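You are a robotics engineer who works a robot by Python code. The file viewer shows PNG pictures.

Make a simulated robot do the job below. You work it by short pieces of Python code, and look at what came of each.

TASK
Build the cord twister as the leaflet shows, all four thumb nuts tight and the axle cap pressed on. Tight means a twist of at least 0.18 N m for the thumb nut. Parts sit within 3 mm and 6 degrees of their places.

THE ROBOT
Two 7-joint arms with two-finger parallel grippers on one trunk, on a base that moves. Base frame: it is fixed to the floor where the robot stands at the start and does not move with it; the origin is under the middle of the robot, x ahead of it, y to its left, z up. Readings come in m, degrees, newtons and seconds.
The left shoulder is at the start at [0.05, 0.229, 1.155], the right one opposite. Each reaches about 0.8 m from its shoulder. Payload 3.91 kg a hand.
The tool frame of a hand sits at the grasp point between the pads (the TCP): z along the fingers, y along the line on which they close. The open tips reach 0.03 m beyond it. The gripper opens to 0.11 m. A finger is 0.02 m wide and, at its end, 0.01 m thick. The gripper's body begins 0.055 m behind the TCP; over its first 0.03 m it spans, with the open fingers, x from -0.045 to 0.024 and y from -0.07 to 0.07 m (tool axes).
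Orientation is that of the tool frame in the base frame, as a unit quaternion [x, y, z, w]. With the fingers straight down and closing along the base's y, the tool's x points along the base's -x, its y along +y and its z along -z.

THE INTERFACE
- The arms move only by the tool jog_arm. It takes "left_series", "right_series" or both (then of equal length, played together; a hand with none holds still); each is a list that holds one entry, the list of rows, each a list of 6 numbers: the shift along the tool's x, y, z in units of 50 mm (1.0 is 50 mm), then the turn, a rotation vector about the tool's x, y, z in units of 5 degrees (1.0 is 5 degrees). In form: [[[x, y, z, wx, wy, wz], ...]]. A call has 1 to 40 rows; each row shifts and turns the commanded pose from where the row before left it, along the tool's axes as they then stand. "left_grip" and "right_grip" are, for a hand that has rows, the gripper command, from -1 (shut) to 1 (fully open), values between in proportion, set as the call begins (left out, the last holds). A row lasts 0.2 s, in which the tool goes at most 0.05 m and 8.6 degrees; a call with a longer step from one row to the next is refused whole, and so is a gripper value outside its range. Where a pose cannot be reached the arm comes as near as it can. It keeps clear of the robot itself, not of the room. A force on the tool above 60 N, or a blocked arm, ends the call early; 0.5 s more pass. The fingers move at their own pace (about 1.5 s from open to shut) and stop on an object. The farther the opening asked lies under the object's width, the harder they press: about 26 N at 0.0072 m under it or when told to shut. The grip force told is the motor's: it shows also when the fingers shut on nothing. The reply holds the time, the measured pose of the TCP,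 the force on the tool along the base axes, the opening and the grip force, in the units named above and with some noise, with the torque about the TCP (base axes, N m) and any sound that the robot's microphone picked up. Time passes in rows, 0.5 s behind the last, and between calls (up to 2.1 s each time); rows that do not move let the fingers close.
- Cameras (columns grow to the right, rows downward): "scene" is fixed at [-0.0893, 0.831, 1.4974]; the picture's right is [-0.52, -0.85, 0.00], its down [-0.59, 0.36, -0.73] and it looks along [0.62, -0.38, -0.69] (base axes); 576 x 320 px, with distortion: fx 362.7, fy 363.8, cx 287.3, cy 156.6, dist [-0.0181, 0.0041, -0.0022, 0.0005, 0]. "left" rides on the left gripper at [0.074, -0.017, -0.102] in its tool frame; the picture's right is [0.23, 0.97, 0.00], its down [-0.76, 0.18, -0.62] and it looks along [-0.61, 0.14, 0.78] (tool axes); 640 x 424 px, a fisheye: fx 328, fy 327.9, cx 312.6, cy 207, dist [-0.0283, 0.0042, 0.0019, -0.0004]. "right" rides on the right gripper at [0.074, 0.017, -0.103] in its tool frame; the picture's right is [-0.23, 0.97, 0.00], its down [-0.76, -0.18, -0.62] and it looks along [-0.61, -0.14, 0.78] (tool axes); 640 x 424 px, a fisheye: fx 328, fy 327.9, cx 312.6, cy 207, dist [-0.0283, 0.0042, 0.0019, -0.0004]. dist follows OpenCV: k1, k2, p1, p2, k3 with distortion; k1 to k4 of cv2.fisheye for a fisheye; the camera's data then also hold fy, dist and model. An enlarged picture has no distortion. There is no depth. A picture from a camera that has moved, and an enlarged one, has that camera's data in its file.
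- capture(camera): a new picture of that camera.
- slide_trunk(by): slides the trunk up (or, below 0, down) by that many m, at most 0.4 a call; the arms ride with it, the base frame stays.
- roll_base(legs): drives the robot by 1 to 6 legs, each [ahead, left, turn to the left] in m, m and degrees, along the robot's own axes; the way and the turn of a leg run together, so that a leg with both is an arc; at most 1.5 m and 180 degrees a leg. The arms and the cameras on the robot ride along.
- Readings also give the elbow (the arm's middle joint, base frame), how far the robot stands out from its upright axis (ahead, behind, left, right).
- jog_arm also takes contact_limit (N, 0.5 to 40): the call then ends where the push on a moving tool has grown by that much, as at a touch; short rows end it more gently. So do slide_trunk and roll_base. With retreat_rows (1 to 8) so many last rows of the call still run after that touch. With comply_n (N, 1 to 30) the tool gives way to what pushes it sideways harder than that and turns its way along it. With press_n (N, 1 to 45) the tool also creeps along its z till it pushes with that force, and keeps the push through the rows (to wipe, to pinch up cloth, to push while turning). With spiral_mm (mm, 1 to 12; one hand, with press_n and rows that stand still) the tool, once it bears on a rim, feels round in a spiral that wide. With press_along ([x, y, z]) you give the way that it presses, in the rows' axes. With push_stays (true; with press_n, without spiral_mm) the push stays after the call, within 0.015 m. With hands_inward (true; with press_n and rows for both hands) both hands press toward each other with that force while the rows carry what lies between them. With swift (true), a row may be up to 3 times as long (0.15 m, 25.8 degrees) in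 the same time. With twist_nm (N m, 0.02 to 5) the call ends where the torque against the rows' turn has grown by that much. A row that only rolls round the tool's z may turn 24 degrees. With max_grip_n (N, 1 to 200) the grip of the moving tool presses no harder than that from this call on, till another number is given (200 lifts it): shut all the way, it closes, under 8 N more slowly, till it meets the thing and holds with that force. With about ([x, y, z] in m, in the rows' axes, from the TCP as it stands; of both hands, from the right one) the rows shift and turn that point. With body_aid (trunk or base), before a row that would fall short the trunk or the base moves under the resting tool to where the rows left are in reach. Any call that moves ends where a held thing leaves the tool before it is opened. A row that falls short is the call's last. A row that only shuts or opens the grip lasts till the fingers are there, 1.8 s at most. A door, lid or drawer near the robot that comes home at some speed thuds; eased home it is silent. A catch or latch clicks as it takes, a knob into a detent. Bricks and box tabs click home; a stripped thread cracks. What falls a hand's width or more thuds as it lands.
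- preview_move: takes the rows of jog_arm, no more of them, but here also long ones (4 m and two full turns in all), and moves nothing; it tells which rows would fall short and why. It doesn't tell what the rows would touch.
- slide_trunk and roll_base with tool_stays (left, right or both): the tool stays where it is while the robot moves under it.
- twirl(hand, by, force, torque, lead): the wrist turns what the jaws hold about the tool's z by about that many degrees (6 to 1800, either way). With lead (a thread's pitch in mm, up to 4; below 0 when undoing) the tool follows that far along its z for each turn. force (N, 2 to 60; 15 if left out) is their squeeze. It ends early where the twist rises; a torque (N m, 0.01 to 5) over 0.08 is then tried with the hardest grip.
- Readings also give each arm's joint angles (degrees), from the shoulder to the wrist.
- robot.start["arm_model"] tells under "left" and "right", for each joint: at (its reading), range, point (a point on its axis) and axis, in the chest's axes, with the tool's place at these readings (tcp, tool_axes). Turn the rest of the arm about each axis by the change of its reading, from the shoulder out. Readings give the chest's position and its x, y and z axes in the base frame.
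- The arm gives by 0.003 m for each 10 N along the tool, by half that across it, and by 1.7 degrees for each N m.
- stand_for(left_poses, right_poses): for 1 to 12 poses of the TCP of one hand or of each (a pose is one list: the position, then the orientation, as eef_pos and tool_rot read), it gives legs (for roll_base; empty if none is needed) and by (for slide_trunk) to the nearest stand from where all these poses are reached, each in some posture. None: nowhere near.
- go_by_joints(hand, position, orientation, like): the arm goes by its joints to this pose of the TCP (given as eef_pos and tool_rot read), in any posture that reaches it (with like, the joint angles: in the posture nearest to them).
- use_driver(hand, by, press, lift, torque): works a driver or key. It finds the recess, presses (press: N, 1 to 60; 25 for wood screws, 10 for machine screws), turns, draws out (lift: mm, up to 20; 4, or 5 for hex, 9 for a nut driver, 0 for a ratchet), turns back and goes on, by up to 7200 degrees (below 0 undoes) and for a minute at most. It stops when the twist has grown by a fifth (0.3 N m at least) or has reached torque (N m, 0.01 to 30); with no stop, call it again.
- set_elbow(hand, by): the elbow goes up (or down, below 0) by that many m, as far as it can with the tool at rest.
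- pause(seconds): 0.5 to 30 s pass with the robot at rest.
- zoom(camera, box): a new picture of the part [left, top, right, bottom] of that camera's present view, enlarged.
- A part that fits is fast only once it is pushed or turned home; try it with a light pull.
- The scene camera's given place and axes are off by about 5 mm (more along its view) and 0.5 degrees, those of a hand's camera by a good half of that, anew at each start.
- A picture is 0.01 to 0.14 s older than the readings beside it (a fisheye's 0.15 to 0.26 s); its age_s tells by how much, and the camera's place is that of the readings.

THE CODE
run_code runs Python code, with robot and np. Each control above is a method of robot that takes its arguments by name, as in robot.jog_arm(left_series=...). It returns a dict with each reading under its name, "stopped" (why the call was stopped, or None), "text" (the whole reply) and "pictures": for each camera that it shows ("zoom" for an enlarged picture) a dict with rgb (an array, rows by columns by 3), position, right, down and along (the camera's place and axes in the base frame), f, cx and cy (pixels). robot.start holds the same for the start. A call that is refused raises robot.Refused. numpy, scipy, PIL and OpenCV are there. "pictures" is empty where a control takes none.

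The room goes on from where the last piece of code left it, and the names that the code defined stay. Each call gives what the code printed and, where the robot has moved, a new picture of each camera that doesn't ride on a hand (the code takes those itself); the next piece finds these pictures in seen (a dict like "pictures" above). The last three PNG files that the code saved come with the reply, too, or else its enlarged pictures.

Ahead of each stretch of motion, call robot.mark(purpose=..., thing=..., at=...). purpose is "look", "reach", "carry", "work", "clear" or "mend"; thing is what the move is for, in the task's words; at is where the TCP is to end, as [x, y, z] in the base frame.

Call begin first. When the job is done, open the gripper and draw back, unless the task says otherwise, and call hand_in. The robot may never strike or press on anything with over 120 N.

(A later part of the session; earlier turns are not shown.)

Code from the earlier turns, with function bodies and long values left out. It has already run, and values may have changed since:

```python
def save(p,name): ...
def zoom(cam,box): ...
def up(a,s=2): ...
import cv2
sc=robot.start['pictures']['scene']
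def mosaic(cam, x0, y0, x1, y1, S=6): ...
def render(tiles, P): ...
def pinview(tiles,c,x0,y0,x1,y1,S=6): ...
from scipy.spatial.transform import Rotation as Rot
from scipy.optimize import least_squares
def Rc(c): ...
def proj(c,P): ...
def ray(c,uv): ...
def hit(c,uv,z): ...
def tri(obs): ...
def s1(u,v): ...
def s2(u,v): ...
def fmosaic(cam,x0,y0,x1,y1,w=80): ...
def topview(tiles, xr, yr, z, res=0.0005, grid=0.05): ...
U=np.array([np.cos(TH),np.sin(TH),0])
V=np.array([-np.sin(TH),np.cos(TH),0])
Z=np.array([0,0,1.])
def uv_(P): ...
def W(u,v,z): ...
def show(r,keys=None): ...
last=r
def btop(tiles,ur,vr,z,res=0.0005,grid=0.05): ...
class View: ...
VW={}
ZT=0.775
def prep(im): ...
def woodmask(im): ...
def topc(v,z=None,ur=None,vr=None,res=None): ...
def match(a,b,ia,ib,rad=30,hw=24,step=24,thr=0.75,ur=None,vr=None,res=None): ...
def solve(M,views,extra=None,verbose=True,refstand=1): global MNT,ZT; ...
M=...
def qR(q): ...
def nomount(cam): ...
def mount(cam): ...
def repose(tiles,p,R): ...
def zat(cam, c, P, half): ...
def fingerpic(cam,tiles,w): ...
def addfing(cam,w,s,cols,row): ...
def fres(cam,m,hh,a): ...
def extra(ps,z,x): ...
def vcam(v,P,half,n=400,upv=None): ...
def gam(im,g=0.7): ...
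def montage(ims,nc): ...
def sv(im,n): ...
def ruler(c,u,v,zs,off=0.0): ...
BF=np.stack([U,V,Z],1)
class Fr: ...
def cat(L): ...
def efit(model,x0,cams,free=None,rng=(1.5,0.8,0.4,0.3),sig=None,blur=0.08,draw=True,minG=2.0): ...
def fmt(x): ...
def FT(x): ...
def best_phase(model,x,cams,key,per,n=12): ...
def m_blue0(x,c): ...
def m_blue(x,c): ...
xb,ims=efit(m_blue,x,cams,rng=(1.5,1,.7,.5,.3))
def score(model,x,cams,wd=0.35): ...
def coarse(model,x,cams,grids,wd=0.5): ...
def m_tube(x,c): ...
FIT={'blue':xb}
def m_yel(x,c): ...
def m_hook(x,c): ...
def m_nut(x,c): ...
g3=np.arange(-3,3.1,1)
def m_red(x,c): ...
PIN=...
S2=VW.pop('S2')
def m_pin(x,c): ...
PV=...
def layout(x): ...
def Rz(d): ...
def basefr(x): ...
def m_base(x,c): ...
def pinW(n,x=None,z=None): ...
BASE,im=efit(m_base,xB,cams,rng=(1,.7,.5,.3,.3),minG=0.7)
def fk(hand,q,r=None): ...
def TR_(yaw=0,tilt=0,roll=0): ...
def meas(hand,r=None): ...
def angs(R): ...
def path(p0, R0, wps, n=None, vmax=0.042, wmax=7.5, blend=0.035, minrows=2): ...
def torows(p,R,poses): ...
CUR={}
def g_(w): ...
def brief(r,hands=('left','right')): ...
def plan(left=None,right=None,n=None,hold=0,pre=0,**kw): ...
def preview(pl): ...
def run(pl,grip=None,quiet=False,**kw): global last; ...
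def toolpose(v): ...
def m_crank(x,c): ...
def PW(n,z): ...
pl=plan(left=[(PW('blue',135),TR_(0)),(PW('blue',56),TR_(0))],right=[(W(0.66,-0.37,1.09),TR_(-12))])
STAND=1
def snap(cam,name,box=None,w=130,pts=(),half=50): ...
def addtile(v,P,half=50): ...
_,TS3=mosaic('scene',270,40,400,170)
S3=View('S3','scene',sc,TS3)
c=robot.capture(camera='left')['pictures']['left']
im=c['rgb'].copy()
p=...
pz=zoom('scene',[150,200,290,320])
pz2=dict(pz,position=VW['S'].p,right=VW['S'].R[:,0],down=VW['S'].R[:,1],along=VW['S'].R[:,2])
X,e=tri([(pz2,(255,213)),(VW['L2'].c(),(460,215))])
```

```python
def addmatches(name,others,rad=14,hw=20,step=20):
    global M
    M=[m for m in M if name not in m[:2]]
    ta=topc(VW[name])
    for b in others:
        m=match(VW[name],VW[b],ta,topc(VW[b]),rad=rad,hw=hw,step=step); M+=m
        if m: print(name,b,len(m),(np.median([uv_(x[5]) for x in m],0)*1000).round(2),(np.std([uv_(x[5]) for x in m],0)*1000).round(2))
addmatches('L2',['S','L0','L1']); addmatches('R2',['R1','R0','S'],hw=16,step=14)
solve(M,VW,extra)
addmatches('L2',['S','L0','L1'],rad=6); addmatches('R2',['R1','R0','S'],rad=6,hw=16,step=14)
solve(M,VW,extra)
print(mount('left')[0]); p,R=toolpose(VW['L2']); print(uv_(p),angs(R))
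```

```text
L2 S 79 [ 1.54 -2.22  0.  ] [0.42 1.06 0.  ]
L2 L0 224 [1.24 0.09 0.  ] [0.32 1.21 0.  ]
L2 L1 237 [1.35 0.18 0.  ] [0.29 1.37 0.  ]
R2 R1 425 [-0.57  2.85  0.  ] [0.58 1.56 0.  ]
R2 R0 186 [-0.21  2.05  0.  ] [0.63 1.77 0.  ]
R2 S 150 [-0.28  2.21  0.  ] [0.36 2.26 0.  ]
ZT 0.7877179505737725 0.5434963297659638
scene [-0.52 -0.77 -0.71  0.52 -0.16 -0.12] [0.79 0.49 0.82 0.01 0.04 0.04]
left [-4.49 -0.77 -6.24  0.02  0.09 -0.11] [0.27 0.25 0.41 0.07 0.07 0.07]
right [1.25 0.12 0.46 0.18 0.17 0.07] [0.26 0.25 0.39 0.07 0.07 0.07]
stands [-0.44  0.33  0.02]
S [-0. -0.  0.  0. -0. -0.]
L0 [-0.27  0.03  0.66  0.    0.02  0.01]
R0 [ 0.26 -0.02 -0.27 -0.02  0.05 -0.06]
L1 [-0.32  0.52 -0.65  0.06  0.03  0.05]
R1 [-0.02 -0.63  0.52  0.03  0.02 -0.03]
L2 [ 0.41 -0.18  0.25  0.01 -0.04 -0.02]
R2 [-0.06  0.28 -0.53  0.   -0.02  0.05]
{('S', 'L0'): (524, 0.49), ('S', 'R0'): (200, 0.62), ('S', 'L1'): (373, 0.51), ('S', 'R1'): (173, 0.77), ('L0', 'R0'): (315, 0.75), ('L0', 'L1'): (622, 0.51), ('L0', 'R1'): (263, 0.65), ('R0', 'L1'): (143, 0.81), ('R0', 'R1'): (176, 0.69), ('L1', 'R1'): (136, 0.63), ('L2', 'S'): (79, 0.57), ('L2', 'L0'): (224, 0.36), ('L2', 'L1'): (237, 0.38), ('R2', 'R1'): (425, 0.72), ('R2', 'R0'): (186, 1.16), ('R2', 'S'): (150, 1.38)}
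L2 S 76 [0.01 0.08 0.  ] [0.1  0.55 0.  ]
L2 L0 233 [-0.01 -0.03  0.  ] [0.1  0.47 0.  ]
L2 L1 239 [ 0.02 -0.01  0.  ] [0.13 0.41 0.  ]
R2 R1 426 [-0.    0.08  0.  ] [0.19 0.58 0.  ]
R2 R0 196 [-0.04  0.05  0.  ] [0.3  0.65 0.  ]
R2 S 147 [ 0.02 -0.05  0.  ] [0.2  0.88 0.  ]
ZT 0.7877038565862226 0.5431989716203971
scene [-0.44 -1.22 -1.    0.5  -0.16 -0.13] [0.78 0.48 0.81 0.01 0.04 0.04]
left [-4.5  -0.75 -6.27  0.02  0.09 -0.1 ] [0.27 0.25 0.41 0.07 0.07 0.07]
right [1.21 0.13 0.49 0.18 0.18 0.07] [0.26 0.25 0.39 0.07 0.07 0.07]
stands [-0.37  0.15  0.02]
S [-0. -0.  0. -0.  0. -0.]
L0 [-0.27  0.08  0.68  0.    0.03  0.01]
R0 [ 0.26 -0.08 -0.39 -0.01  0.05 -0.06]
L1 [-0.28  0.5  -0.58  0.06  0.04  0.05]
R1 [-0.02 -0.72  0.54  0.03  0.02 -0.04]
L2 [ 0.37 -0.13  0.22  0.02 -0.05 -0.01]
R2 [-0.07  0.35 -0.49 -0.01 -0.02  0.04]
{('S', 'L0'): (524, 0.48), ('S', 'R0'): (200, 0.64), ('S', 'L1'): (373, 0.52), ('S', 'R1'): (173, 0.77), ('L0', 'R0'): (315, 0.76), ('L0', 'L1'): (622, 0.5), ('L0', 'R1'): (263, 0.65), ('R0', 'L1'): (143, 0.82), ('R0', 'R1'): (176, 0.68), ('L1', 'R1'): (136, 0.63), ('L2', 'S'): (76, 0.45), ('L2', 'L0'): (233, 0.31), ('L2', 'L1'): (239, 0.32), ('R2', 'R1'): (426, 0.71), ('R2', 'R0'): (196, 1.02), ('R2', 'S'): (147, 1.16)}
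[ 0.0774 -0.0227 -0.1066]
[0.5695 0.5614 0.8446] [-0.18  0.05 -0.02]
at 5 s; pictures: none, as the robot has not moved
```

```python
def getv(k):
    if k in VW: return VW[k]
    v={'S2':S2,'S3':S3}[k]; v.p=VW['S'].p; v.R=VW['S'].R; return v
MOD={'sp':m_tube,'sl':m_tube,'ca':m_tube,'ye':m_yel,'re':m_red,'h1':m_hook,'h2':m_hook,'h3':m_hook,'h4':m_hook,'n1':m_nut,'n2':m_nut,'n3':m_nut,'n4':m_nut,'cr':m_crank,'bl':m_blue}
PVW=dict(sp1=('S','L0','L1','L2'),sp2=('S','L0','L1','R0'),sp3=('S','L0','R1','R0'),sp4=('L0','R1','R0','R2'),sl1=('S','L0','L1','R0'),sl2=('S','L0','L1','R0'),cap=('S','L0','L1','L2'),yellow=('S','L0','L1','R0'),red=('S','L0','L2'),h1=('S','L0','L2'),h2=('S','L0','L1','R0'),h3=('S','L0','L1','R0'),n1=('S','L0','R1','R0'),n2=('S','L0','L1','R0'),n3=('S','L0','R1','R2'),n4=('L0','R1','R0'),crank=('S','L0','R0'),sl3=('S3','R2'),sl4=('S3','R2'))
FIT['sl3']=dict(FIT['sl1'],u=828,v=-211); FIT['sl4']=dict(FIT['sl1'],u=868,v=-136)
def clean(x): return {k:v for k,v in x.items() if k[0]!='_'}
ims=[]
for n,vs in PVW.items():
    half=0.045 if n=='crank' else 0.028; m=MOD[n[:2]]
    cams=[vcam(getv(k),PW(n,12),half,400) for k in vs]; g=np.arange(-4,4.1,0.75) if n in('sl3','sl4') else np.arange(-1.5,1.6,0.75)
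    x=coarse(m,clean(FIT[n]),cams,dict(u=g,v=g)); x,im=efit(m,x,cams,rng=(1,.6,.4,.3)); FIT[n]=x; print(n,fmt(x))
    if n in('sl3','sl4'): ims+=im
cams=[]
PV2={n:tuple(v)+('R2','S3') for n,v in PV.items()}
for n in PIN:
    H=layout(BASE)[n][2]; half=max(0.012,(H-15)*0.55e-3)
    for k in PV2[n]:
        if k in('S','S2'): continue
        c=vcam(getv(k),pinW(n,BASE,(H+18)/2),half,int(half*16000)); c['pin']=n; cams.append(c)
x=coarse(m_base,clean(BASE),cams,dict(u=np.arange(-1.5,1.6,.75),v=np.arange(-1.5,1.6,.75)),0.3)
BASE,im=efit(m_base,x,cams,rng=(1,.7,.5,.3,.3),minG=0.7); print(fmt(BASE))
Sx=snap('scene','Sx',pts=[W(0.559,0.618,ZT+0.03)],half=60)
cams=[vcam(v,W(0.559,0.618,ZT+0.03),0.06,800) for v in (Sx,VW['L2'])]
x=dict(clean(xb),u=558.6,v=618.4); x=coarse(m_blue0,x,cams,dict(u=g3,v=g3))
x['ph']=best_phase(m_blue,x,cams,'ph',6); x['px']=best_phase(m_blue,x,cams,'px',60,30)
x,im=efit(m_blue,x,cams,rng=(1,.7,.5,.3)); FIT['blue']=x; print(fmt(x))
sv(montage([cv2.resize(i,(400,400),interpolation=cv2.INTER_AREA) for i in ims+im],3),'a.png')
```

```text
sp1 {'u': 578.6, 'v': 478.78, 'r': 6.92, 'H': 10.0, 'rh': 3.21, '_rms': 0.06}
sp2 {'u': 571.85, 'v': 227.73, 'r': 6.93, 'H': 9.92, 'rh': 3.21, '_rms': 0.09}
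sp3 {'u': 606.34, 'v': 115.89, 'r': 6.91, 'H': 9.79, 'rh': 3.15, '_rms': 0.09}
sp4 {'u': 742.12, 'v': 107.74, 'r': 7.03, 'H': 9.78, 'rh': 3.15, '_rms': 0.06}
sl1 {'u': 597.9, 'v': 311.0, 'r': 7.37, 'H': 25.92, 'rh': 3.3, '_rms': 0.08}
sl2 {'u': 532.14, 'v': 224.2, 'r': 7.35, 'H': 26.0, 'rh': 3.28, '_rms': 0.1}
cap {'u': 576.16, 'v': 409.99, 'r': 8.91, 'H': 12.92, '_rms': 0.06}
yellow {'u': 515.24, 'v': 13.62, 'rh': 3.12, 't': 7.93, 'ro': 16.28, 'ph': 14.64, 'wt': 0.71, 'wr': 1.49, '_rms': 0.05}
red {'u': 524.94, 'v': 462.35, 'rh': 3.2, 'H': 23.93, 'r': 6.54, 'ro': 20.71, 't': 17.92, 'ph': 9.11, '_rms': 0.05}
h1 {'u': 523.81, 'v': 383.21, 'r': 4.75, 't': 7.9, 'ro': 16.3, 'ph': 3.04, '_rms': 0.04}
h2 {'u': 520.4, 'v': 162.34, 'r': 4.65, 't': 7.99, 'ro': 16.33, 'ph': -1.11, '_rms': 0.07}
h3 {'u': 588.35, 'v': 177.71, 'r': 4.72, 't': 7.94, 'ro': 16.33, 'ph': 1.16, '_rms': 0.05}
n1 {'u': 648.5, 'v': 104.15, 'rh': 3.22, 'H': 13.74, 'R': 12.77, 'ph': 20.03, '_rms': 0.1}
n2 {'u': 524.37, 'v': 70.05, 'rh': 3.25, 'H': 14.19, 'R': 12.3, 'ph': 25.38, '_rms': 0.08}
n3 {'u': 525.43, 'v': -82.25, 'rh': 3.25, 'H': 13.94, 'R': 12.45, 'ph': 10.21, '_rms': 0.1}
n4 {'u': 525.75, 'v': -206.86, 'rh': 3.16, 'H': 13.67, 'R': 12.82, 'ph': 14.78, '_rms': 0.08}
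crank {'u': 531.77, 'v': 286.11, 'yaw': 71.73, 'Rx': 8.46, 'px': 29.49, 'H': 11.79, 'r': 11.99, 'rk': 8.23, 'L': 49.48, 'w': 7.58, 't': 4.29, '_rms': 0.06}
sl3 {'u': 825.39, 'v': -209.93, 'r': 7.24, 'H': 26.0, 'rh': 3.13, '_rms': 0.08}
sl4 {'u': 868.07, 'v': -134.59, 'r': 7.25, 'H': 25.91, 'rh': 2.89, '_rms': 0.06}
{'u': 643.89, 'v': -4.61, 'yaw': -3.71, 'h': 24.45, 'dy': 27.05, 'db': 87.17, 'sa': 58.1, 'sl': 60.13, 'sr': 150.2, 'Hr': 40.09, 'Hy': 27.25, 'Hb': 91.66, 'Hh': 48.11, 'Hs': 61.11, 'zp': 18.06, 'rt': 2.05, 'r': 2.95, 'ch': 1.1, '_rms': 0.07}
{'u': 559.54, 'v': 619.49, 'rh': 3.15, 'H': 64.09, 'r': 9.37, 'ro': 46.31, 't': 7.99, 'Rx': 8.05, 'px': 4.18, 'Hs': 51.32, 'ph': 4.69, '_rms': 0.05}
at 5 s; pictures: a.png
```

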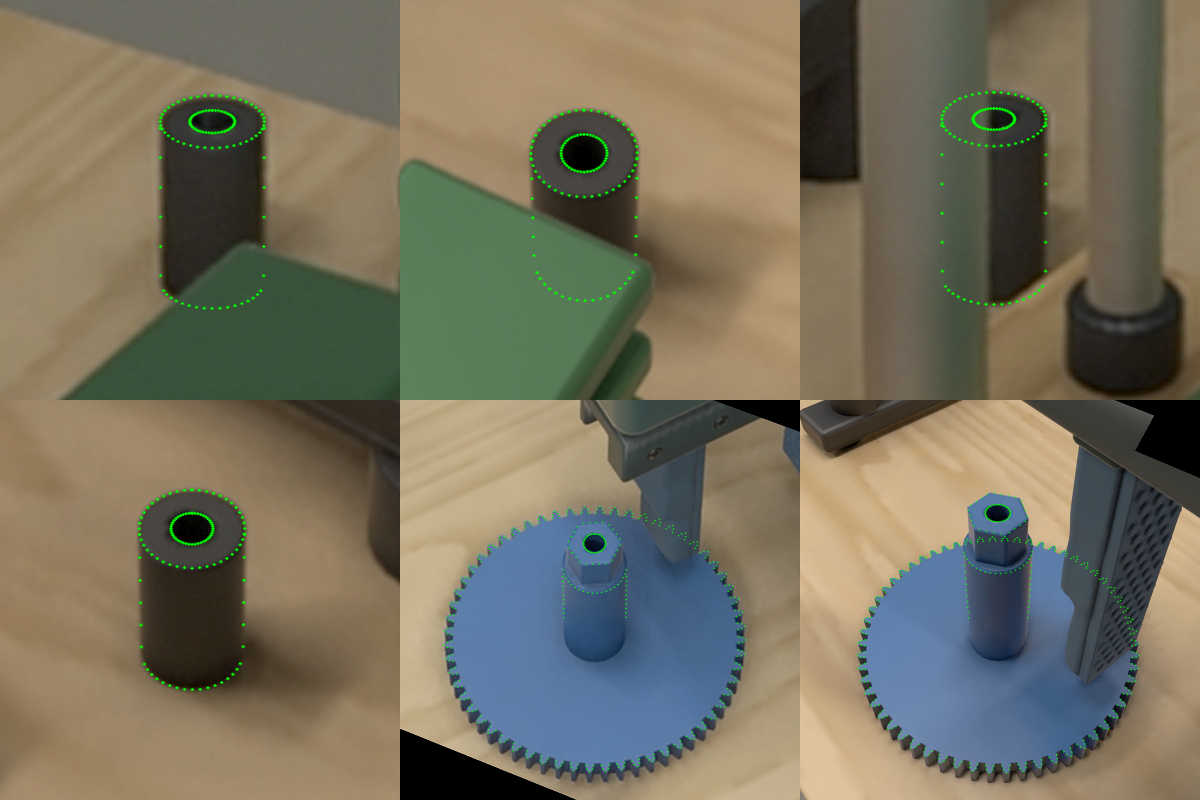

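```python
CUR['left']=toolpose(VW['L2']); p0=CUR['left'][0]
robot.mark(purpose='mend',thing='blue gear',at=PW('blue',56).tolist())
pl=plan(left=[(p0+0.062*Z,TR_(0)),(PW('blue',119),TR_(4)),(PW('blue',56),TR_(4))],vmax=0.025,blend=0.018)
print(len(pl['left']))
r=run(pl)
v=snap('left','L3',(150,0,520,280)); VW['L3']=v; sv(v.base['rgb'],'l.png')
```

```text
10
left err mm [ 0.2 -1.7 -1.4]
left uvz [559.7 617.8 842.3] ang [3.9  0.09 0.14] F [-0.2  0.4  0.3] M [-0.01  0.01  0.  ] w 0.0398 0.1 q [-25.9, 66.2, 26.4, 93.3, 68.5, -89.8, -2.6] elb [0.27 0.56 1.04]
t 7.6 chest z 1.1538 stopped: None ["left joints allow a turn about the tool's z of: [170.0, -190.0]"]
at 8 s; pictures: scene, l.png
```

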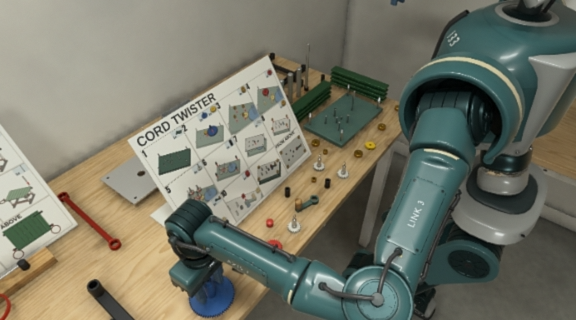

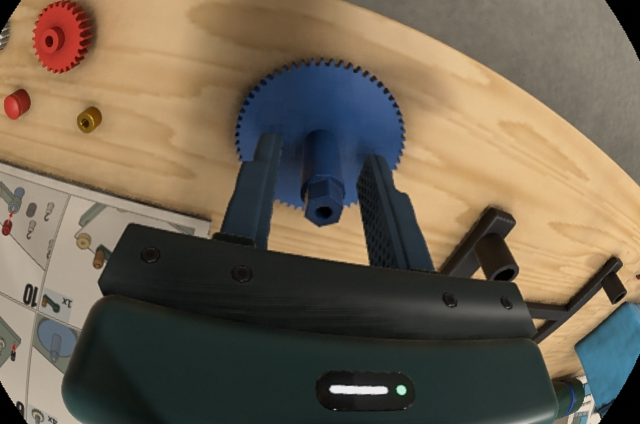

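```python
REF={}
def ref(k):
    if k not in REF: REF[k]=topc(getv(k))
    return REF[k]
def localize(v,refs=('L0','L1','R1','R2'),verbose=True,rads=(10,5)):
    pr_p,pr_R=v.p.copy(),v.R.copy()
    for rad in rads:
        ta=topc(v); ms=[]
        for k in refs: ms+=match(v,getv(k),ta,ref(k),rad=rad,hw=16,step=14)
        if len(ms)<15: print('few matches',len(ms)); return
        da=np.array([m[2] for m in ms]); Sq=np.array([m[4] for m in ms]); Pb=[]
        for m in ms:
            b=getv(m[1]); w=b.R@m[3]; Pb.append(b.p+w*(ZT-b.p[2])/w[2])
        Pb=np.array(Pb)
        def res(x):
            p=pr_p+x[:3]*1e-3; R=Rot.from_rotvec(np.radians(x[3:])).as_matrix()@pr_R; w=da@R.T; e=p+w*((ZT-p[2])/w[:,2:])-Pb
            e=np.einsum('nij,nj->ni',Sq,np.stack([e@V,e@U],-1)*1e3)/0.15; nn=np.linalg.norm(e,axis=1,keepdims=True)
            return np.r_[(e*np.sqrt(np.log1p(nn**2))/np.maximum(nn,1e-9)*min(1,np.sqrt(80/len(e)))).ravel(),x/[.7,.7,.7,.1,.1,.1]]
        s=least_squares(res,np.zeros(6)); x=s.x; v.p=pr_p+x[:3]*1e-3; v.R=Rot.from_rotvec(np.radians(x[3:])).as_matrix()@pr_R
    p,R=toolpose(v)
    if verbose: print('loc',len(ms),'corr',x.round(2),'tool',(uv_(p)*1e3).round(2),angs(R))
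localize(VW['L3'])
def handview(v):
    # the same pictures, with the camera given in a frame in which the tool stands at the origin, upright (yaw 0)
    h=View(v.name,v.cam,v.base,v.tiles); pm,Rm=mount(v.cam); Rt=TR_(0); h.p=Rt@pm; h.R=Rt@Rm; return h
def FT(x):
    R=BF
    if 'ta' in x: R=BF@Rot.from_euler('xy',[x['ta'],x['tb']],degrees=True).as_matrix()
    return Fr(W(x['u']*1e-3,x['v']*1e-3,(0 if x.get('_hand') else ZT)+x.get('z0',0)*1e-3),R)
def m_blueH(x,c):
    f=FT(x); cp=c['position']; idx=[i for i in range(60) if abs((x['ph']+i*6)%360-180)<70]
    return cat([f.circ(cp,x['rh'],x['H']),f.sil(cp,x['r'],12,45),f.gear(60,x['ro'],x['ph'],x['t'],idx=list(range(18,42)),wt=.7,wr=1.45),f.poly(6,x['Rx'],x['px'],x['H'])])
def inhand(v,model,x0,zc,half,free,grids=None,n=700,rng=(1,.7,.5,.3),**kw):
    c=vcam(handview(v),W(x0['u']*1e-3,x0['v']*1e-3,(x0['z0']+zc)*1e-3),half,n); x0=dict(x0,_hand=1)
    if grids: x0=coarse(model,x0,[c],grids)
    x,im=efit(model,x0,[c],free=free,rng=rng,**kw); return x,im[0]
x0=dict(clean(FIT['blue']),u=0,v=1.7,z0=-55,px=0.2,ph=0.7,ta=0,tb=0)
x,im=inhand(VW['L3'],m_blueH,x0,30,0.055,['u','v','z0','px','ph','ta','tb'],dict(u=g3/2,v=g3/2,z0=[-1,0,1])); print(fmt(x)); sv(im,'a.png')
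```

```text
loc 260 corr [-0.84  0.33  1.36  0.13  0.03  0.06] tool [558.62 618.8  843.82] [4.05 0.02 0.21]
{'u': 1.06, 'v': 0.24, 'rh': 3.15, 'H': 64.09, 'r': 9.37, 'ro': 46.31, 't': 7.99, 'Rx': 8.05, 'px': 0.54, 'Hs': 51.32, 'ph': 0.63, 'z0': -56.22, 'ta': -0.16, 'tb': -0.16, '_hand': 1.0, '_rms': 0.03}
at 8 s; pictures: a.png
```

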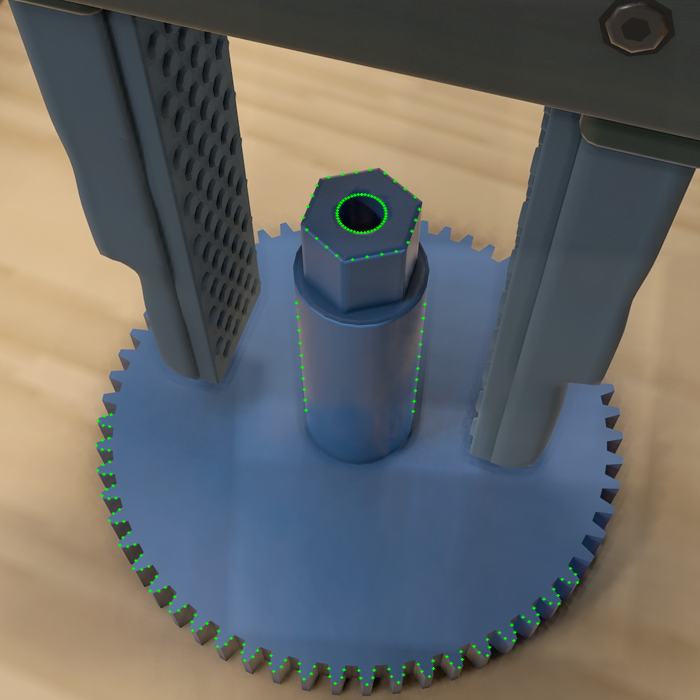

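```python
def grip(hand,w,**kw):
    global last
    r=robot.jog_arm(**{hand+'_series':[[[0]*6]],hand+'_grip':g_(w)},**kw); last=r; brief(r,(hand,)); return r
CUR['left']=toolpose(VW['L3'])
robot.mark(purpose='reach',thing='blue gear',at=PW('blue',56).tolist())
r=grip('left',0.0)
if 0.014<r['left_gripper_width']<0.021:
    tgt=pinW('blue',z=97.5+56.2)-0.001*U
    robot.mark(purpose='carry',thing='blue gear',at=(pinW('blue',z=18+56.2)).tolist())
    p0=CUR['left'][0]
    pl=plan(left=[(p0+0.10*Z,TR_(4)),(tgt+0.02*Z,TR_(-3.9)),(tgt,TR_(-3.9))],blend=0.06)
    print(len(pl['left'])); r=run(pl)
    v=snap('left','L4',(60,0,580,280)); VW['L4']=v; sv(v.base['rgb'],'l.png')
```

```text
left uvz [558.6 617.1 843.3] ang [ 3.9  -0.05  0.22] F [-0.1  0.   0.8] M [ 0.01 -0.   -0.02] w 0.0184 26.2 q [-26.0, 66.3, 26.6, 93.4, 68.5, -89.9, -2.5] elb [0.26 0.56 1.04]
t 8.4 chest z 1.1538 stopped: None ["left joints allow a turn about the tool's z of: [170.0, -190.0]"]
22
left err mm [ 2.6 -0.5  2.1]
left uvz [639.8 -92.1 943.5] ang [-3.58 -0.4  -0.41] F [ 0.3 -0.3 -0.4] M [-0.01  0.03  0.01] w 0.0184 26.3 q [79.9, -8.9, -82.2, 76.8, 77.7, -96.2, 81.4] elb [0.59 0.21 1.1 ]
t 14.1 chest z 1.1531 stopped: None ["left joints allow a turn about the tool's z of: [250.0, -90.0]"]
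at 14 s; pictures: scene, l.png
```

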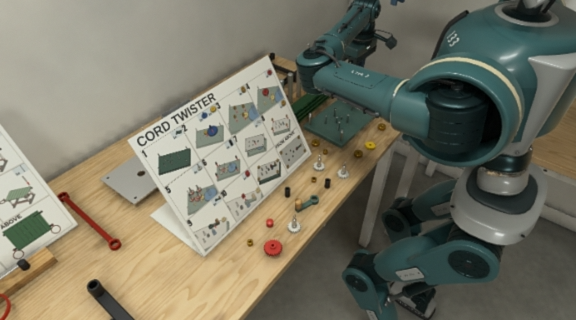

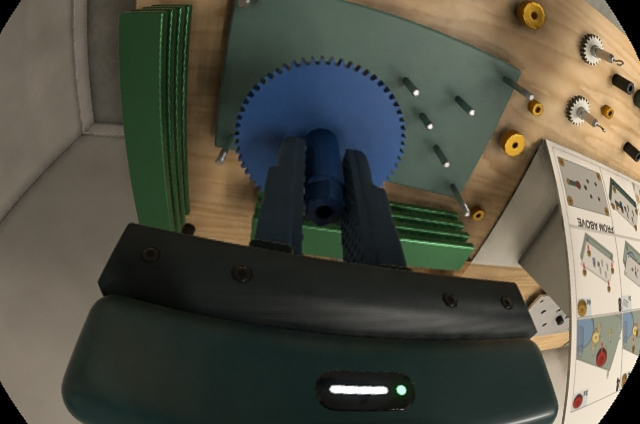

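```python
def basefit(v,pins,free=('u','v'),feet=True,x0=None,search=1.0):
    cams=[]; x0=dict(clean(x0 or BASE)); x0.setdefault('z0',0)
    for n in pins:
        H=layout(x0)[n][2]; ft=feet if isinstance(feet,bool) else n in feet
        half=max(0.010,(H-15)*0.55e-3) if ft else 0.012
        c=vcam(v,pinW(n,x0,(H+18)/2 if ft else H-5),half,int(half*24000)); c['pin']=n; c['foot']=ft; cams.append(c)
    if search: g=np.linspace(-search,search,7); x0=coarse(m_base,x0,cams,dict(u=g,v=g),0.25)
    x,im=efit(m_base,x0,cams,free=free,rng=(.6,.4,.3,.2),minG=0.7,sig=dict(z0=1,yaw=0.5))
    print('base',{k:round(x[k]-BASE.get(k,0),2) for k in free},round(x['_rms'],3))
    return x,[cv2.resize(i,(240,240),interpolation=cv2.INTER_AREA) for i in im]
v=VW['L4']; localize(v)
xB,ims=basefit(v,['hNR','hNL','hFL','red','sFL','sNL'],('u','v','z0','yaw'))
x0=dict(x,u=1.06,v=0)
def m_blueH(x,c):
    f=FT(x); cp=c['position']
    return cat([f.circ(cp,x['rh'],x['H']),f.gear(60,x['ro'],x['ph'],x['t'],idx=list(range(13,48)),wt=.7,wr=1.45),f.poly(6,x['Rx'],x['px'],x['H'],idx=[2,3]),f.circ(cp,x['r'],x['t'],-50,50)])
xh,im=inhand(v,m_blueH,x0,30,0.055,['u','v','z0','px','ph','ta','tb'],minG=1); print(fmt(xh))
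def partW(v,xh):
    p,R=toolpose(v); A=R@TR_(0).T; f=FT(xh); return p+A@f.o,A@f.R
o,Rp=partW(v,xh); print('bottom',uv_(o)*1e3,'axis',uv_(Rp[:,2]),'pin',uv_(pinW('blue',xB))*1e3,uv_(pinW('blue'))*1e3)
sv(np.hstack([cv2.resize(im,(480,480),interpolation=cv2.INTER_AREA),montage(ims,3)]),'a.png')
```

```text
loc 439 corr [-0.43 -0.4   1.15  0.03 -0.    0.03] tool [639.88 -92.16 944.43] [-3.57 -0.37 -0.33]
base {'u': np.float64(0.0), 'v': np.float64(0.02), 'z0': np.float64(0.04), 'yaw': np.float64(-0.01)} 0.036
{'u': 0.14, 'v': 0.05, 'rh': 3.15, 'H': 64.09, 'r': 9.37, 'ro': 46.31, 't': 7.99, 'Rx': 8.05, 'px': 0.32, 'Hs': 51.32, 'ph': 0.64, 'z0': -55.57, 'ta': -0.17, 'tb': -0.09, '_hand': 1.0, '_rms': 0.02}
bottom [640.3608 -92.4507 888.8656] axis [-0.0075  0.0092  0.9999] pin [638.2271 -91.5796 879.4086] [638.2393 -91.6013 879.3676]
at 14 s; pictures: a.png
```

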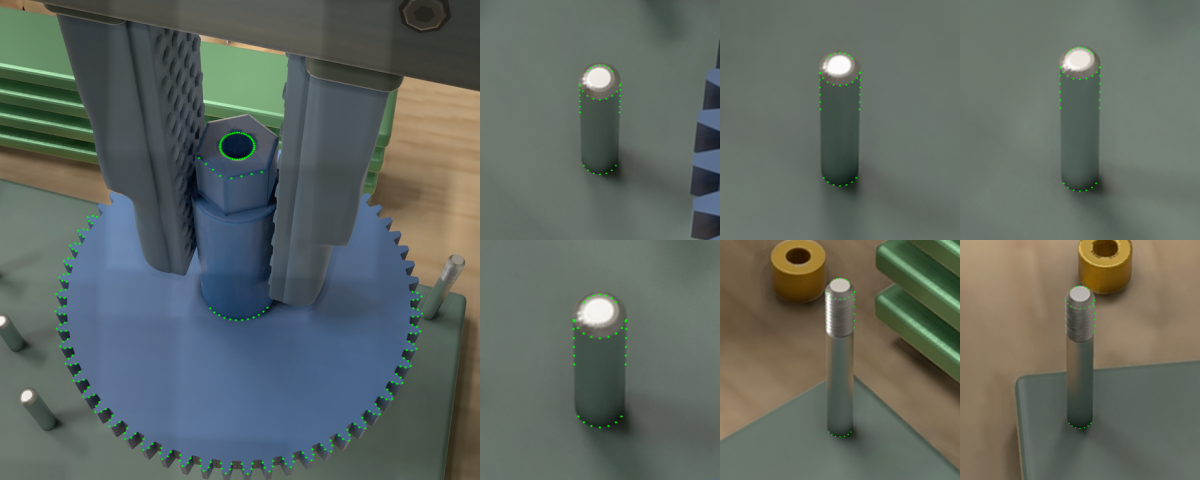

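```python
def align(v,xh,target,dyaw=0.0):
    # tool pose that puts the held part's origin at target with its axis upright
    p,R=toolpose(v); o,Rp=partW(v,xh); ax=Rp[:,2]; w=np.cross(ax,Z); Q=Rz(dyaw)@Rot.from_rotvec(w).as_matrix()
    return target+Q@(p-o),Q@R
CUR['left']=toolpose(v); CUR['left']=(CUR['left'][0]-0.001*Z,CUR['left'][1])
pl=plan(left=[align(v,xh,pinW('blue')+0.002*Z)],n=3,hold=1)
r=run(pl)
v=snap('left','L5',(60,0,580,280),w=150); localize(v)
xh,im=inhand(v,m_blueH,xh,30,0.055,['u','v','z0','px','ph','ta','tb'],minG=1); print(fmt(xh))
o,Rp=partW(v,xh); print('bottom-pin',uv_(o-pinW('blue'))*1e3,'axis',uv_(Rp[:,2]))
```

```text
left err mm [-0.6  1.7 -0.2]
left uvz [637.6 -90.1 936.7] ang [-3.47  0.08  0.24] F [-0.2  0.6 -0.9] M [ 0.02  0.02 -0.02] w 0.0184 26.4 q [79.3, -9.2, -82.7, 76.3, 77.6, -96.4, 81.3] elb [0.59 0.21 1.1 ]
t 15.1 chest z 1.1531 stopped: None ["left joints allow a turn about the tool's z of: [250.0, -90.0]"]
loc 451 corr [-0.41 -0.86 -0.39  0.    0.01 -0.04] tool [638.67 -91.24 937.28] [-3.55  0.15  0.22]
{'u': 0.1, 'v': 0.03, 'rh': 3.15, 'H': 64.09, 'r': 9.37, 'ro': 46.31, 't': 7.99, 'Rx': 8.05, 'px': -10.71, 'Hs': 51.32, 'ph': 0.63, 'z0': -55.55, 'ta': -0.18, 'tb': -0.03, '_hand': 1.0, '_rms': 0.03}
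bottom-pin [0.4038 0.6038 2.3677] axis [ 0.002  -0.0008  1.    ]
at 15 s; pictures: scene, 401_zoom.png, 402_zoom.png, 403_zoom.png
```

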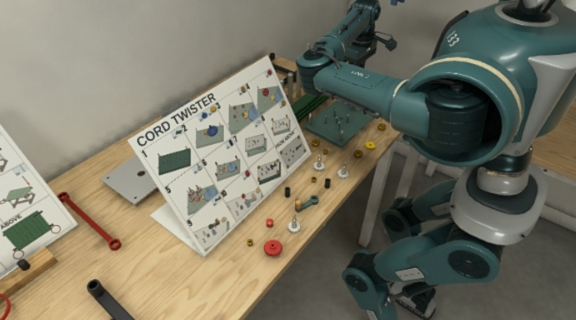

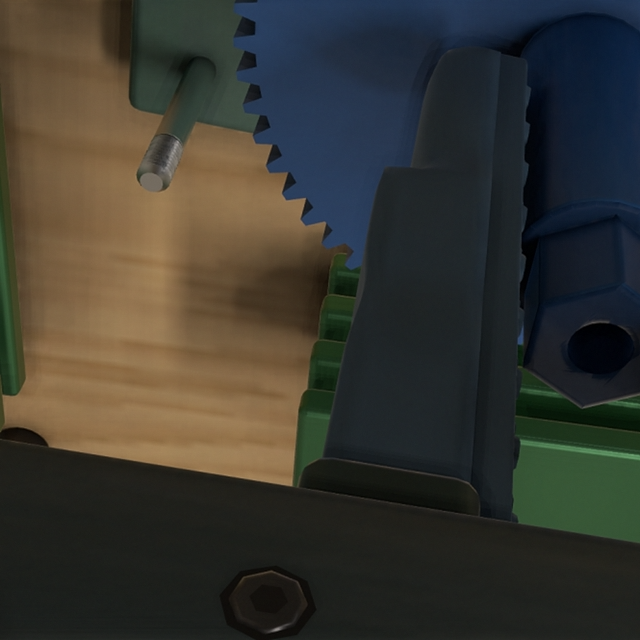

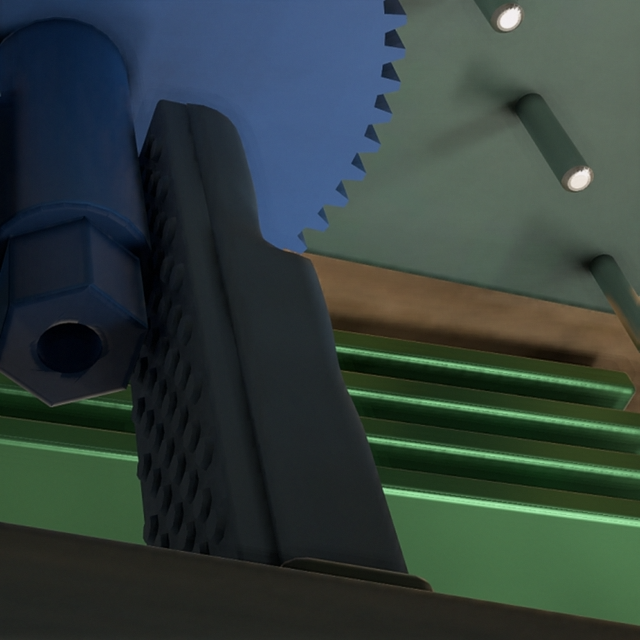

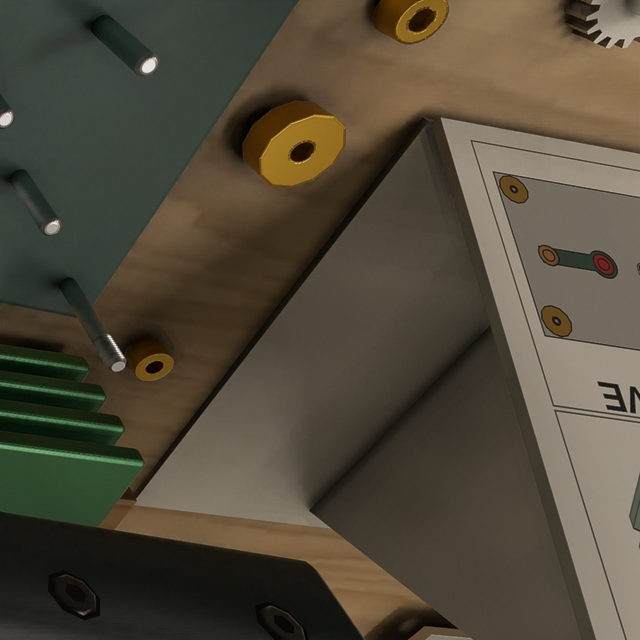

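```python
def vert(hand,p,R,depth,first=None,step=0.004):
    # rows: to (p,R), then straight down by depth
    n=max(1,int(np.ceil(abs(depth)/step))); return {hand:[(p,R)]+[(p-Z*depth*(i+1)/n,R) for i in range(n)]}
CUR['left']=toolpose(v)
p,R=align(v,xh,pinW('blue')+0.0015*Z)
r=run(vert('left',p,R,0.0015+0.0736+0.001,step=0.005),contact_limit=8)
v=snap('left','L6',(150,0,500,250),w=130); sv(v.base['rgb'],'l.png')
```

```text
left err mm [-1.1  0.3  2.3]
left uvz [637.  -91.5 862.6] ang [-3.58  0.    0.  ] F [-0.   1.7  4.9] M [0.03 0.05 0.03] w 0.0184 26.1 q [72.5, -9.4, -88.8, 73.0, 72.4, -88.9, 79.5] elb [0.58 0.21 1.06]
t 18.9 chest z 1.1539 stopped: None ["left joints allow a turn about the tool's z of: [250.0, -110.0]"]
at 19 s; pictures: scene, l.png
```

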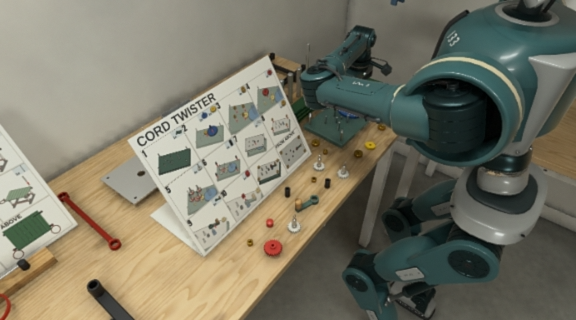

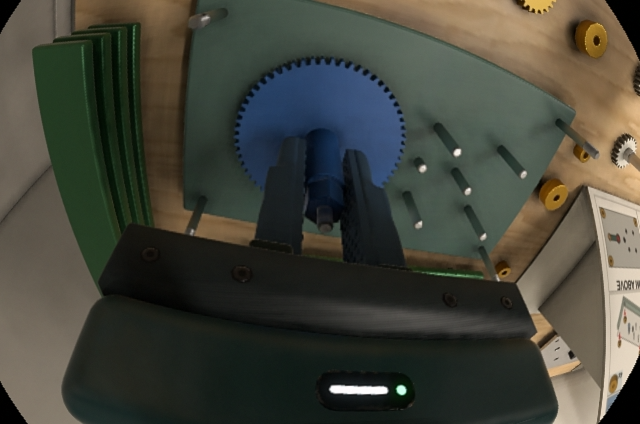

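```python
localize(v); xh2,im=inhand(v,m_blueH,dict(xh,px=0.3),30,0.055,['u','v','z0','ph','ta','tb'],minG=1); o,Rp=partW(v,xh2); print('bottom',(uv_(o-pinW('blue',z=18.06))*1e3).round(2))
def goto(hand,wps,w=None,pre=0,hold=1,check=True,**kw):
    pl=plan(**{hand:wps},pre=pre,hold=hold,**kw)
    if check:
        t=robot.preview_move(**{hand+'_series':[torows(*CUR[hand],pl[hand])]})['text']
        if 'every row' not in t: print(t); raise RuntimeError('not in reach')
    return run(pl,grip=None if w is None else {hand:w})
robot.mark(purpose='clear',thing='blue gear',at=pinW('blue',z=140).tolist())
p0,R0_=CUR['left']
robot.mark(purpose='reach',thing='yellow gear',at=PW('yellow',33).tolist())
r=goto('left',[(p0+0.085*Z,R0_),(PW('yellow',110),TR_(-48.4)),(PW('yellow',50),TR_(-48.4))],w=0.044,pre=2,blend=0.025)
v=snap('left','L7',(100,0,540,260),w=150); sv(v.base['rgb'],'l.png')
```

```text
loc 36 corr [ 0.86  0.51 -1.41  0.   -0.01  0.09] tool [638.14 -91.75 860.89] [-3.6   0.16 -0.01]
bottom [-0.08 -0.04 -0.45]
left err mm [-0.7 -0.4 -1.7]
left uvz [514.5  13.2 836. ] ang [-48.35   0.14   0.09] F [-0.2 -1.1  0. ] M [-0.01 -0.01 -0.02] w 0.0447 0.0 q [69.2, 9.4, -97.3, 113.9, 67.0, -89.0, 58.3] elb [0.58 0.31 1.04]
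t 22.9 chest z 1.152 stopped: None ["left joints allow a turn about the tool's z of: [230.0, -130.0]"]
at 23 s; pictures: scene, l.png
```

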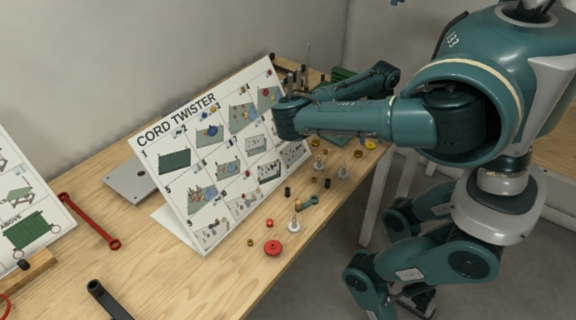

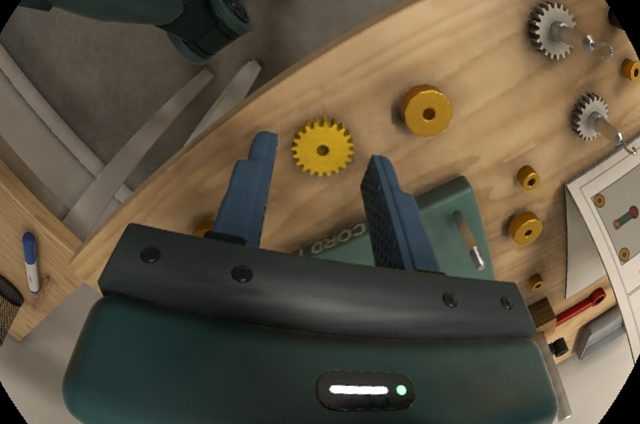

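```python
def partfit(v,n,free,half=0.025,zc=8,search=1.0,model=None,npx=500):
    m=model or MOD[n[:2]]; c=vcam(v,PW(n,zc),half,npx); x=clean(FIT[n])
    if search: g=np.linspace(-search,search,5); x=coarse(m,x,[c],dict(u=g,v=g),0.3)
    x,im=efit(m,x,[c],free=free,rng=(.8,.5,.3,.25)); print(n,{k:round(x[k]-FIT[n].get(k,0),2) for k in free},round(x['_rms'],3)); return x,im[0]
localize(v); xy,im=partfit(v,'yellow',['u','v','ph']); sv(im,'a.png')
print(fmt(xy))
```

```text
loc 335 corr [-0.49  0.17  2.79 -0.08 -0.05  0.01] tool [513.58  13.25 838.33] [-48.47   0.15   0.12]
yellow {'u': np.float64(0.04), 'v': np.float64(-0.0), 'ph': np.float64(0.04)} 0.075
{'u': 515.28, 'v': 13.62, 'rh': 3.12, 't': 7.93, 'ro': 16.28, 'ph': 14.68, 'wt': 0.71, 'wr': 1.49, '_rms': 0.07}
at 23 s; pictures: a.png
```

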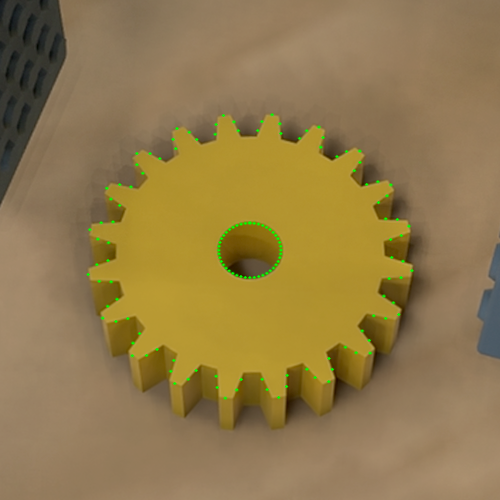

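```python
FIT['yellow']=xy; CUR['left']=toolpose(v)
pl=plan(left=[(PW('yellow',33),TR_(-48.35))],n=4); r=run(pl,contact_limit=6)
if not r['stopped']:
    r=grip('left',0.0)
    v=snap('left','L8',(100,0,540,260),w=150); localize(v)
    def m_yelH(x,c):
        f=FT(x); cp=c['position']; idx=[i for i in range(20) if abs(np.cos(np.radians(x['ph']+18*i)))>0.5]
        return cat([f.circ(cp,x['rh'],x['t']),f.gear(20,x['ro'],x['ph'],x['t'],wt=x['wt'],wr=x['wr'],idx=[17,18,19,0,1,2,7,8,9,10,11,12])])
    xh,im=inhand(v,m_yelH,dict(clean(xy),u=0,v=0,z0=-33,ph=9,ta=0,tb=0),8,0.022,['u','v','z0','ph','ta','tb'],dict(u=g3/2,z0=[-1,0,1]),n=500); print(fmt(xh)); sv(im,'a.png')
```

```text
left err mm [ 1.   0.1 -1.5]
left uvz [516.3  13.7 819.2] ang [-48.35   0.     0.  ] F [-0.5  0.2  2.6] M [-0.04  0.03  0.  ] w 0.0442 0.0 q [67.8, 9.8, -98.8, 112.6, 65.0, -87.4, 57.4] elb [0.58 0.31 1.03]
t 24.2 chest z 1.1521 stopped: None ["left joints allow a turn about the tool's z of: [240.0, -130.0]"]
left uvz [516.3  13.6 819.3] ang [-48.35  -0.11   0.03] F [0.4 0.6 2. ] M [-0.02  0.02 -0.01] w 0.0279 25.7 q [67.7, 9.8, -98.8, 112.7, 64.9, -87.4, 57.4] elb [0.58 0.31 1.03]
t 25.0 chest z 1.152 stopped: None ["left joints allow a turn about the tool's z of: [240.0, -130.0]"]
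loc 246 corr [-0.34  0.17 -0.62  0.   -0.04  0.05] tool [515.95  14.22 819.54] [-48.47   0.03  -0.03]
{'u': -0.13, 'v': 0.2, 'rh': 3.12, 't': 7.93, 'ro': 16.28, 'ph': 9.16, 'wt': 0.71, 'wr': 1.49, 'z0': -31.5, 'ta': 0.07, 'tb': 0.5, '_hand': 1.0, '_rms': 0.1}
at 25 s; pictures: scene, a.png
```

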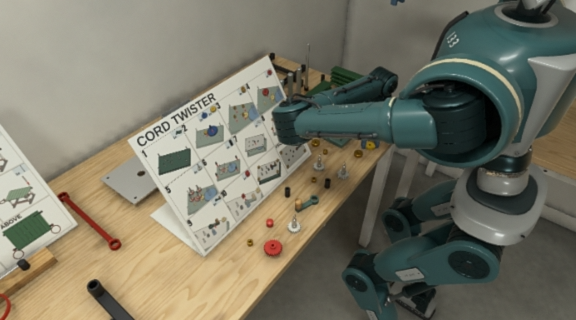

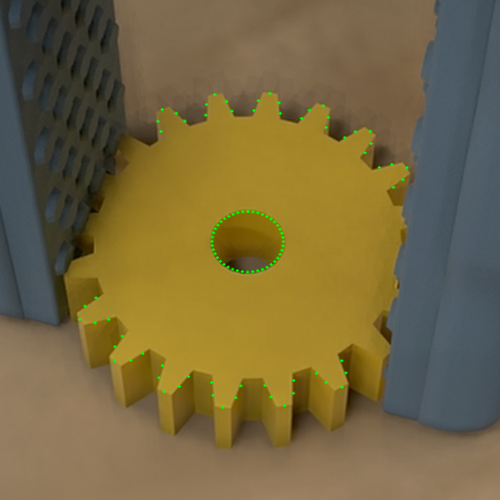

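```python
CUR['left']=toolpose(v); p0,R0_=CUR['left']
robot.mark(purpose='carry',thing='yellow gear',at=pinW('yel',z=18+8+30).tolist())
r=goto('left',[(p0+0.065*Z,R0_),(pinW('yel',z=97),TR_(-42)),(pinW('yel',z=53+31.5),TR_(-42))],hold=2,blend=0.025,vmax=0.035)
v=snap('left','L9',(100,0,540,260),w=130); localize(v)
xh,im=inhand(v,m_yelH,xh,8,0.022,['u','v','z0','ph','ta','tb'],n=500); print(fmt(xh))
xB,ims=basefit(v,['hNR','hNL','red','yel','sNL'],('u','v','z0','yaw'))
def m_blueT(x,c):
    f=FT(x); return f.gear(60,x['ro'],x['ph'],x['t'],wt=.7,wr=1.45,idx=c.get('idx'))
def bluefit(v,ph0,idx=None,free=('ph','u','v')):
    b=uv_(pinW('blue'))*1e3; c=vcam(v,pinW('blue',z=26),0.055,800); c['idx']=idx
    x=dict(u=b[0],v=b[1],z0=18.06,ro=46.3,t=8,ph=ph0); x['ph']=best_phase(m_blueT,x,[c],'ph',6)
    x,im=efit(m_blueT,x,[c],free=free,rng=(.6,.4,.3)); print('blue',fmt(x),'off',(x['u']-b[0]).round(2),(x['v']-b[1]).round(2)); return x,im[0]
xbl,im2=bluefit(v,3,list(range(12,42)))
sv(np.hstack([cv2.resize(im,(480,480)),cv2.resize(im2,(480,480),interpolation=cv2.INTER_AREA),montage(ims,3)]),'a.png')
```

```text
left err mm [-2.1  0.1  0.9]
left uvz [640.  -31.5 873.1] ang [-42.04  -0.04  -0.23] F [ 0.3 -0.1  0.3] M [-0.01 -0.02  0.  ] w 0.0279 25.8 q [75.1, 2.2, -89.8, 86.3, 75.2, -88.5, 43.0] elb [0.6  0.26 1.07]
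t 27.3 chest z 1.1529 stopped: None ["left joints allow a turn about the tool's z of: [210.0, -140.0]"]
loc 146 corr [ 0.14  0.2  -0.92 -0.04  0.02 -0.04] tool [641.19 -32.26 871.02] [-41.99   0.    -0.17]
{'u': -0.17, 'v': 0.21, 'rh': 3.12, 't': 7.93, 'ro': 16.28, 'ph': 9.12, 'wt': 0.71, 'wr': 1.49, 'z0': -31.44, 'ta': -0.04, 'tb': 0.49, '_hand': 1.0, '_rms': 0.09}
base {'u': np.float64(0.03), 'v': np.float64(0.0), 'z0': np.float64(-0.14), 'yaw': np.float64(-0.02)} 0.041
blue {'u': 638.03, 'v': -91.75, 'z0': 18.06, 'ro': 46.3, 't': 8.0, 'ph': 3.02, '_rms': 0.02} off -0.21 -0.15
at 27 s; pictures: scene, a.png
```

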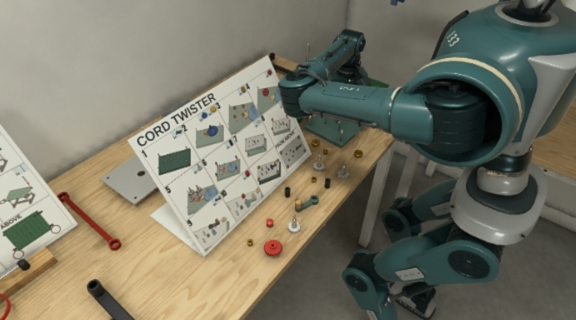

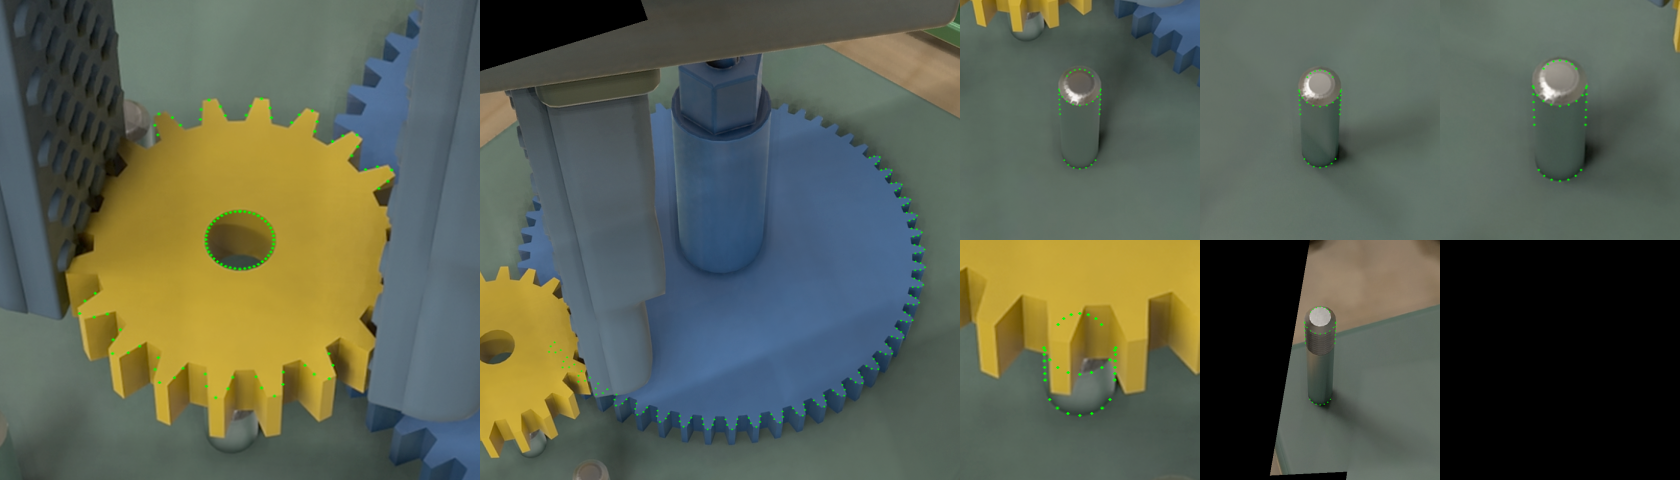

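```python
xh,im=inhand(v,m_yelH,dict(xh,ta=0,tb=0),8,0.022,['u','v','z0','ph'],n=500); print(fmt(xh))
def toolfor(xh,target,yaw,tilt=0):
    R=TR_(yaw,tilt); A=R@TR_(0).T; return target-A@FT(xh).o,R
CUR['left']=toolpose(v)
r=goto('left',[toolfor(xh,pinW('yel')+0.003*Z,-42.5)],hold=2,vmax=0.012)
v=snap('left','L10',(100,0,540,260),w=150); localize(v)
xB,ims=basefit(v,['hNR','hNL','red','sNL'],('u','v','z0'))
o,Rp=partW(v,xh); print('bottom-pin',uv_(o-pinW('yel',xB))*1e3)
sv(zoom('left',[240,60,420,240])['rgb'],'a.png')
```

```text
{'u': 0.31, 'v': 0.3, 'rh': 3.12, 't': 7.93, 'ro': 16.28, 'ph': 9.09, 'wt': 0.71, 'wr': 1.49, 'z0': -32.14, 'ta': 0.0, 'tb': 0.0, '_hand': 1.0, '_rms': 0.08}
left err mm [ 0.7 -0.8  0.2]
left uvz [642.4 -32.4 850.3] ang [-42.51  -0.04  -0.23] F [-1.1 -0.3  0.2] M [-0.03  0.03  0.01] w 0.0279 25.7 q [73.2, 1.9, -91.2, 84.6, 73.5, -86.6, 41.5] elb [0.59 0.26 1.06]
t 28.6 chest z 1.1529 stopped: None ["left joints allow a turn about the tool's z of: [210.0, -150.0]"]
loc 88 corr [-0.87  1.35 -1.49 -0.06  0.13  0.11] tool [643.11 -31.89 849.91] [-42.48   0.02  -0.21]
base {'u': np.float64(0.09), 'v': np.float64(0.09), 'z0': np.float64(-0.13)} 0.045
bottom-pin [ 1.232  -0.445   2.9426]
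at 29 s; pictures: scene, a.png
```

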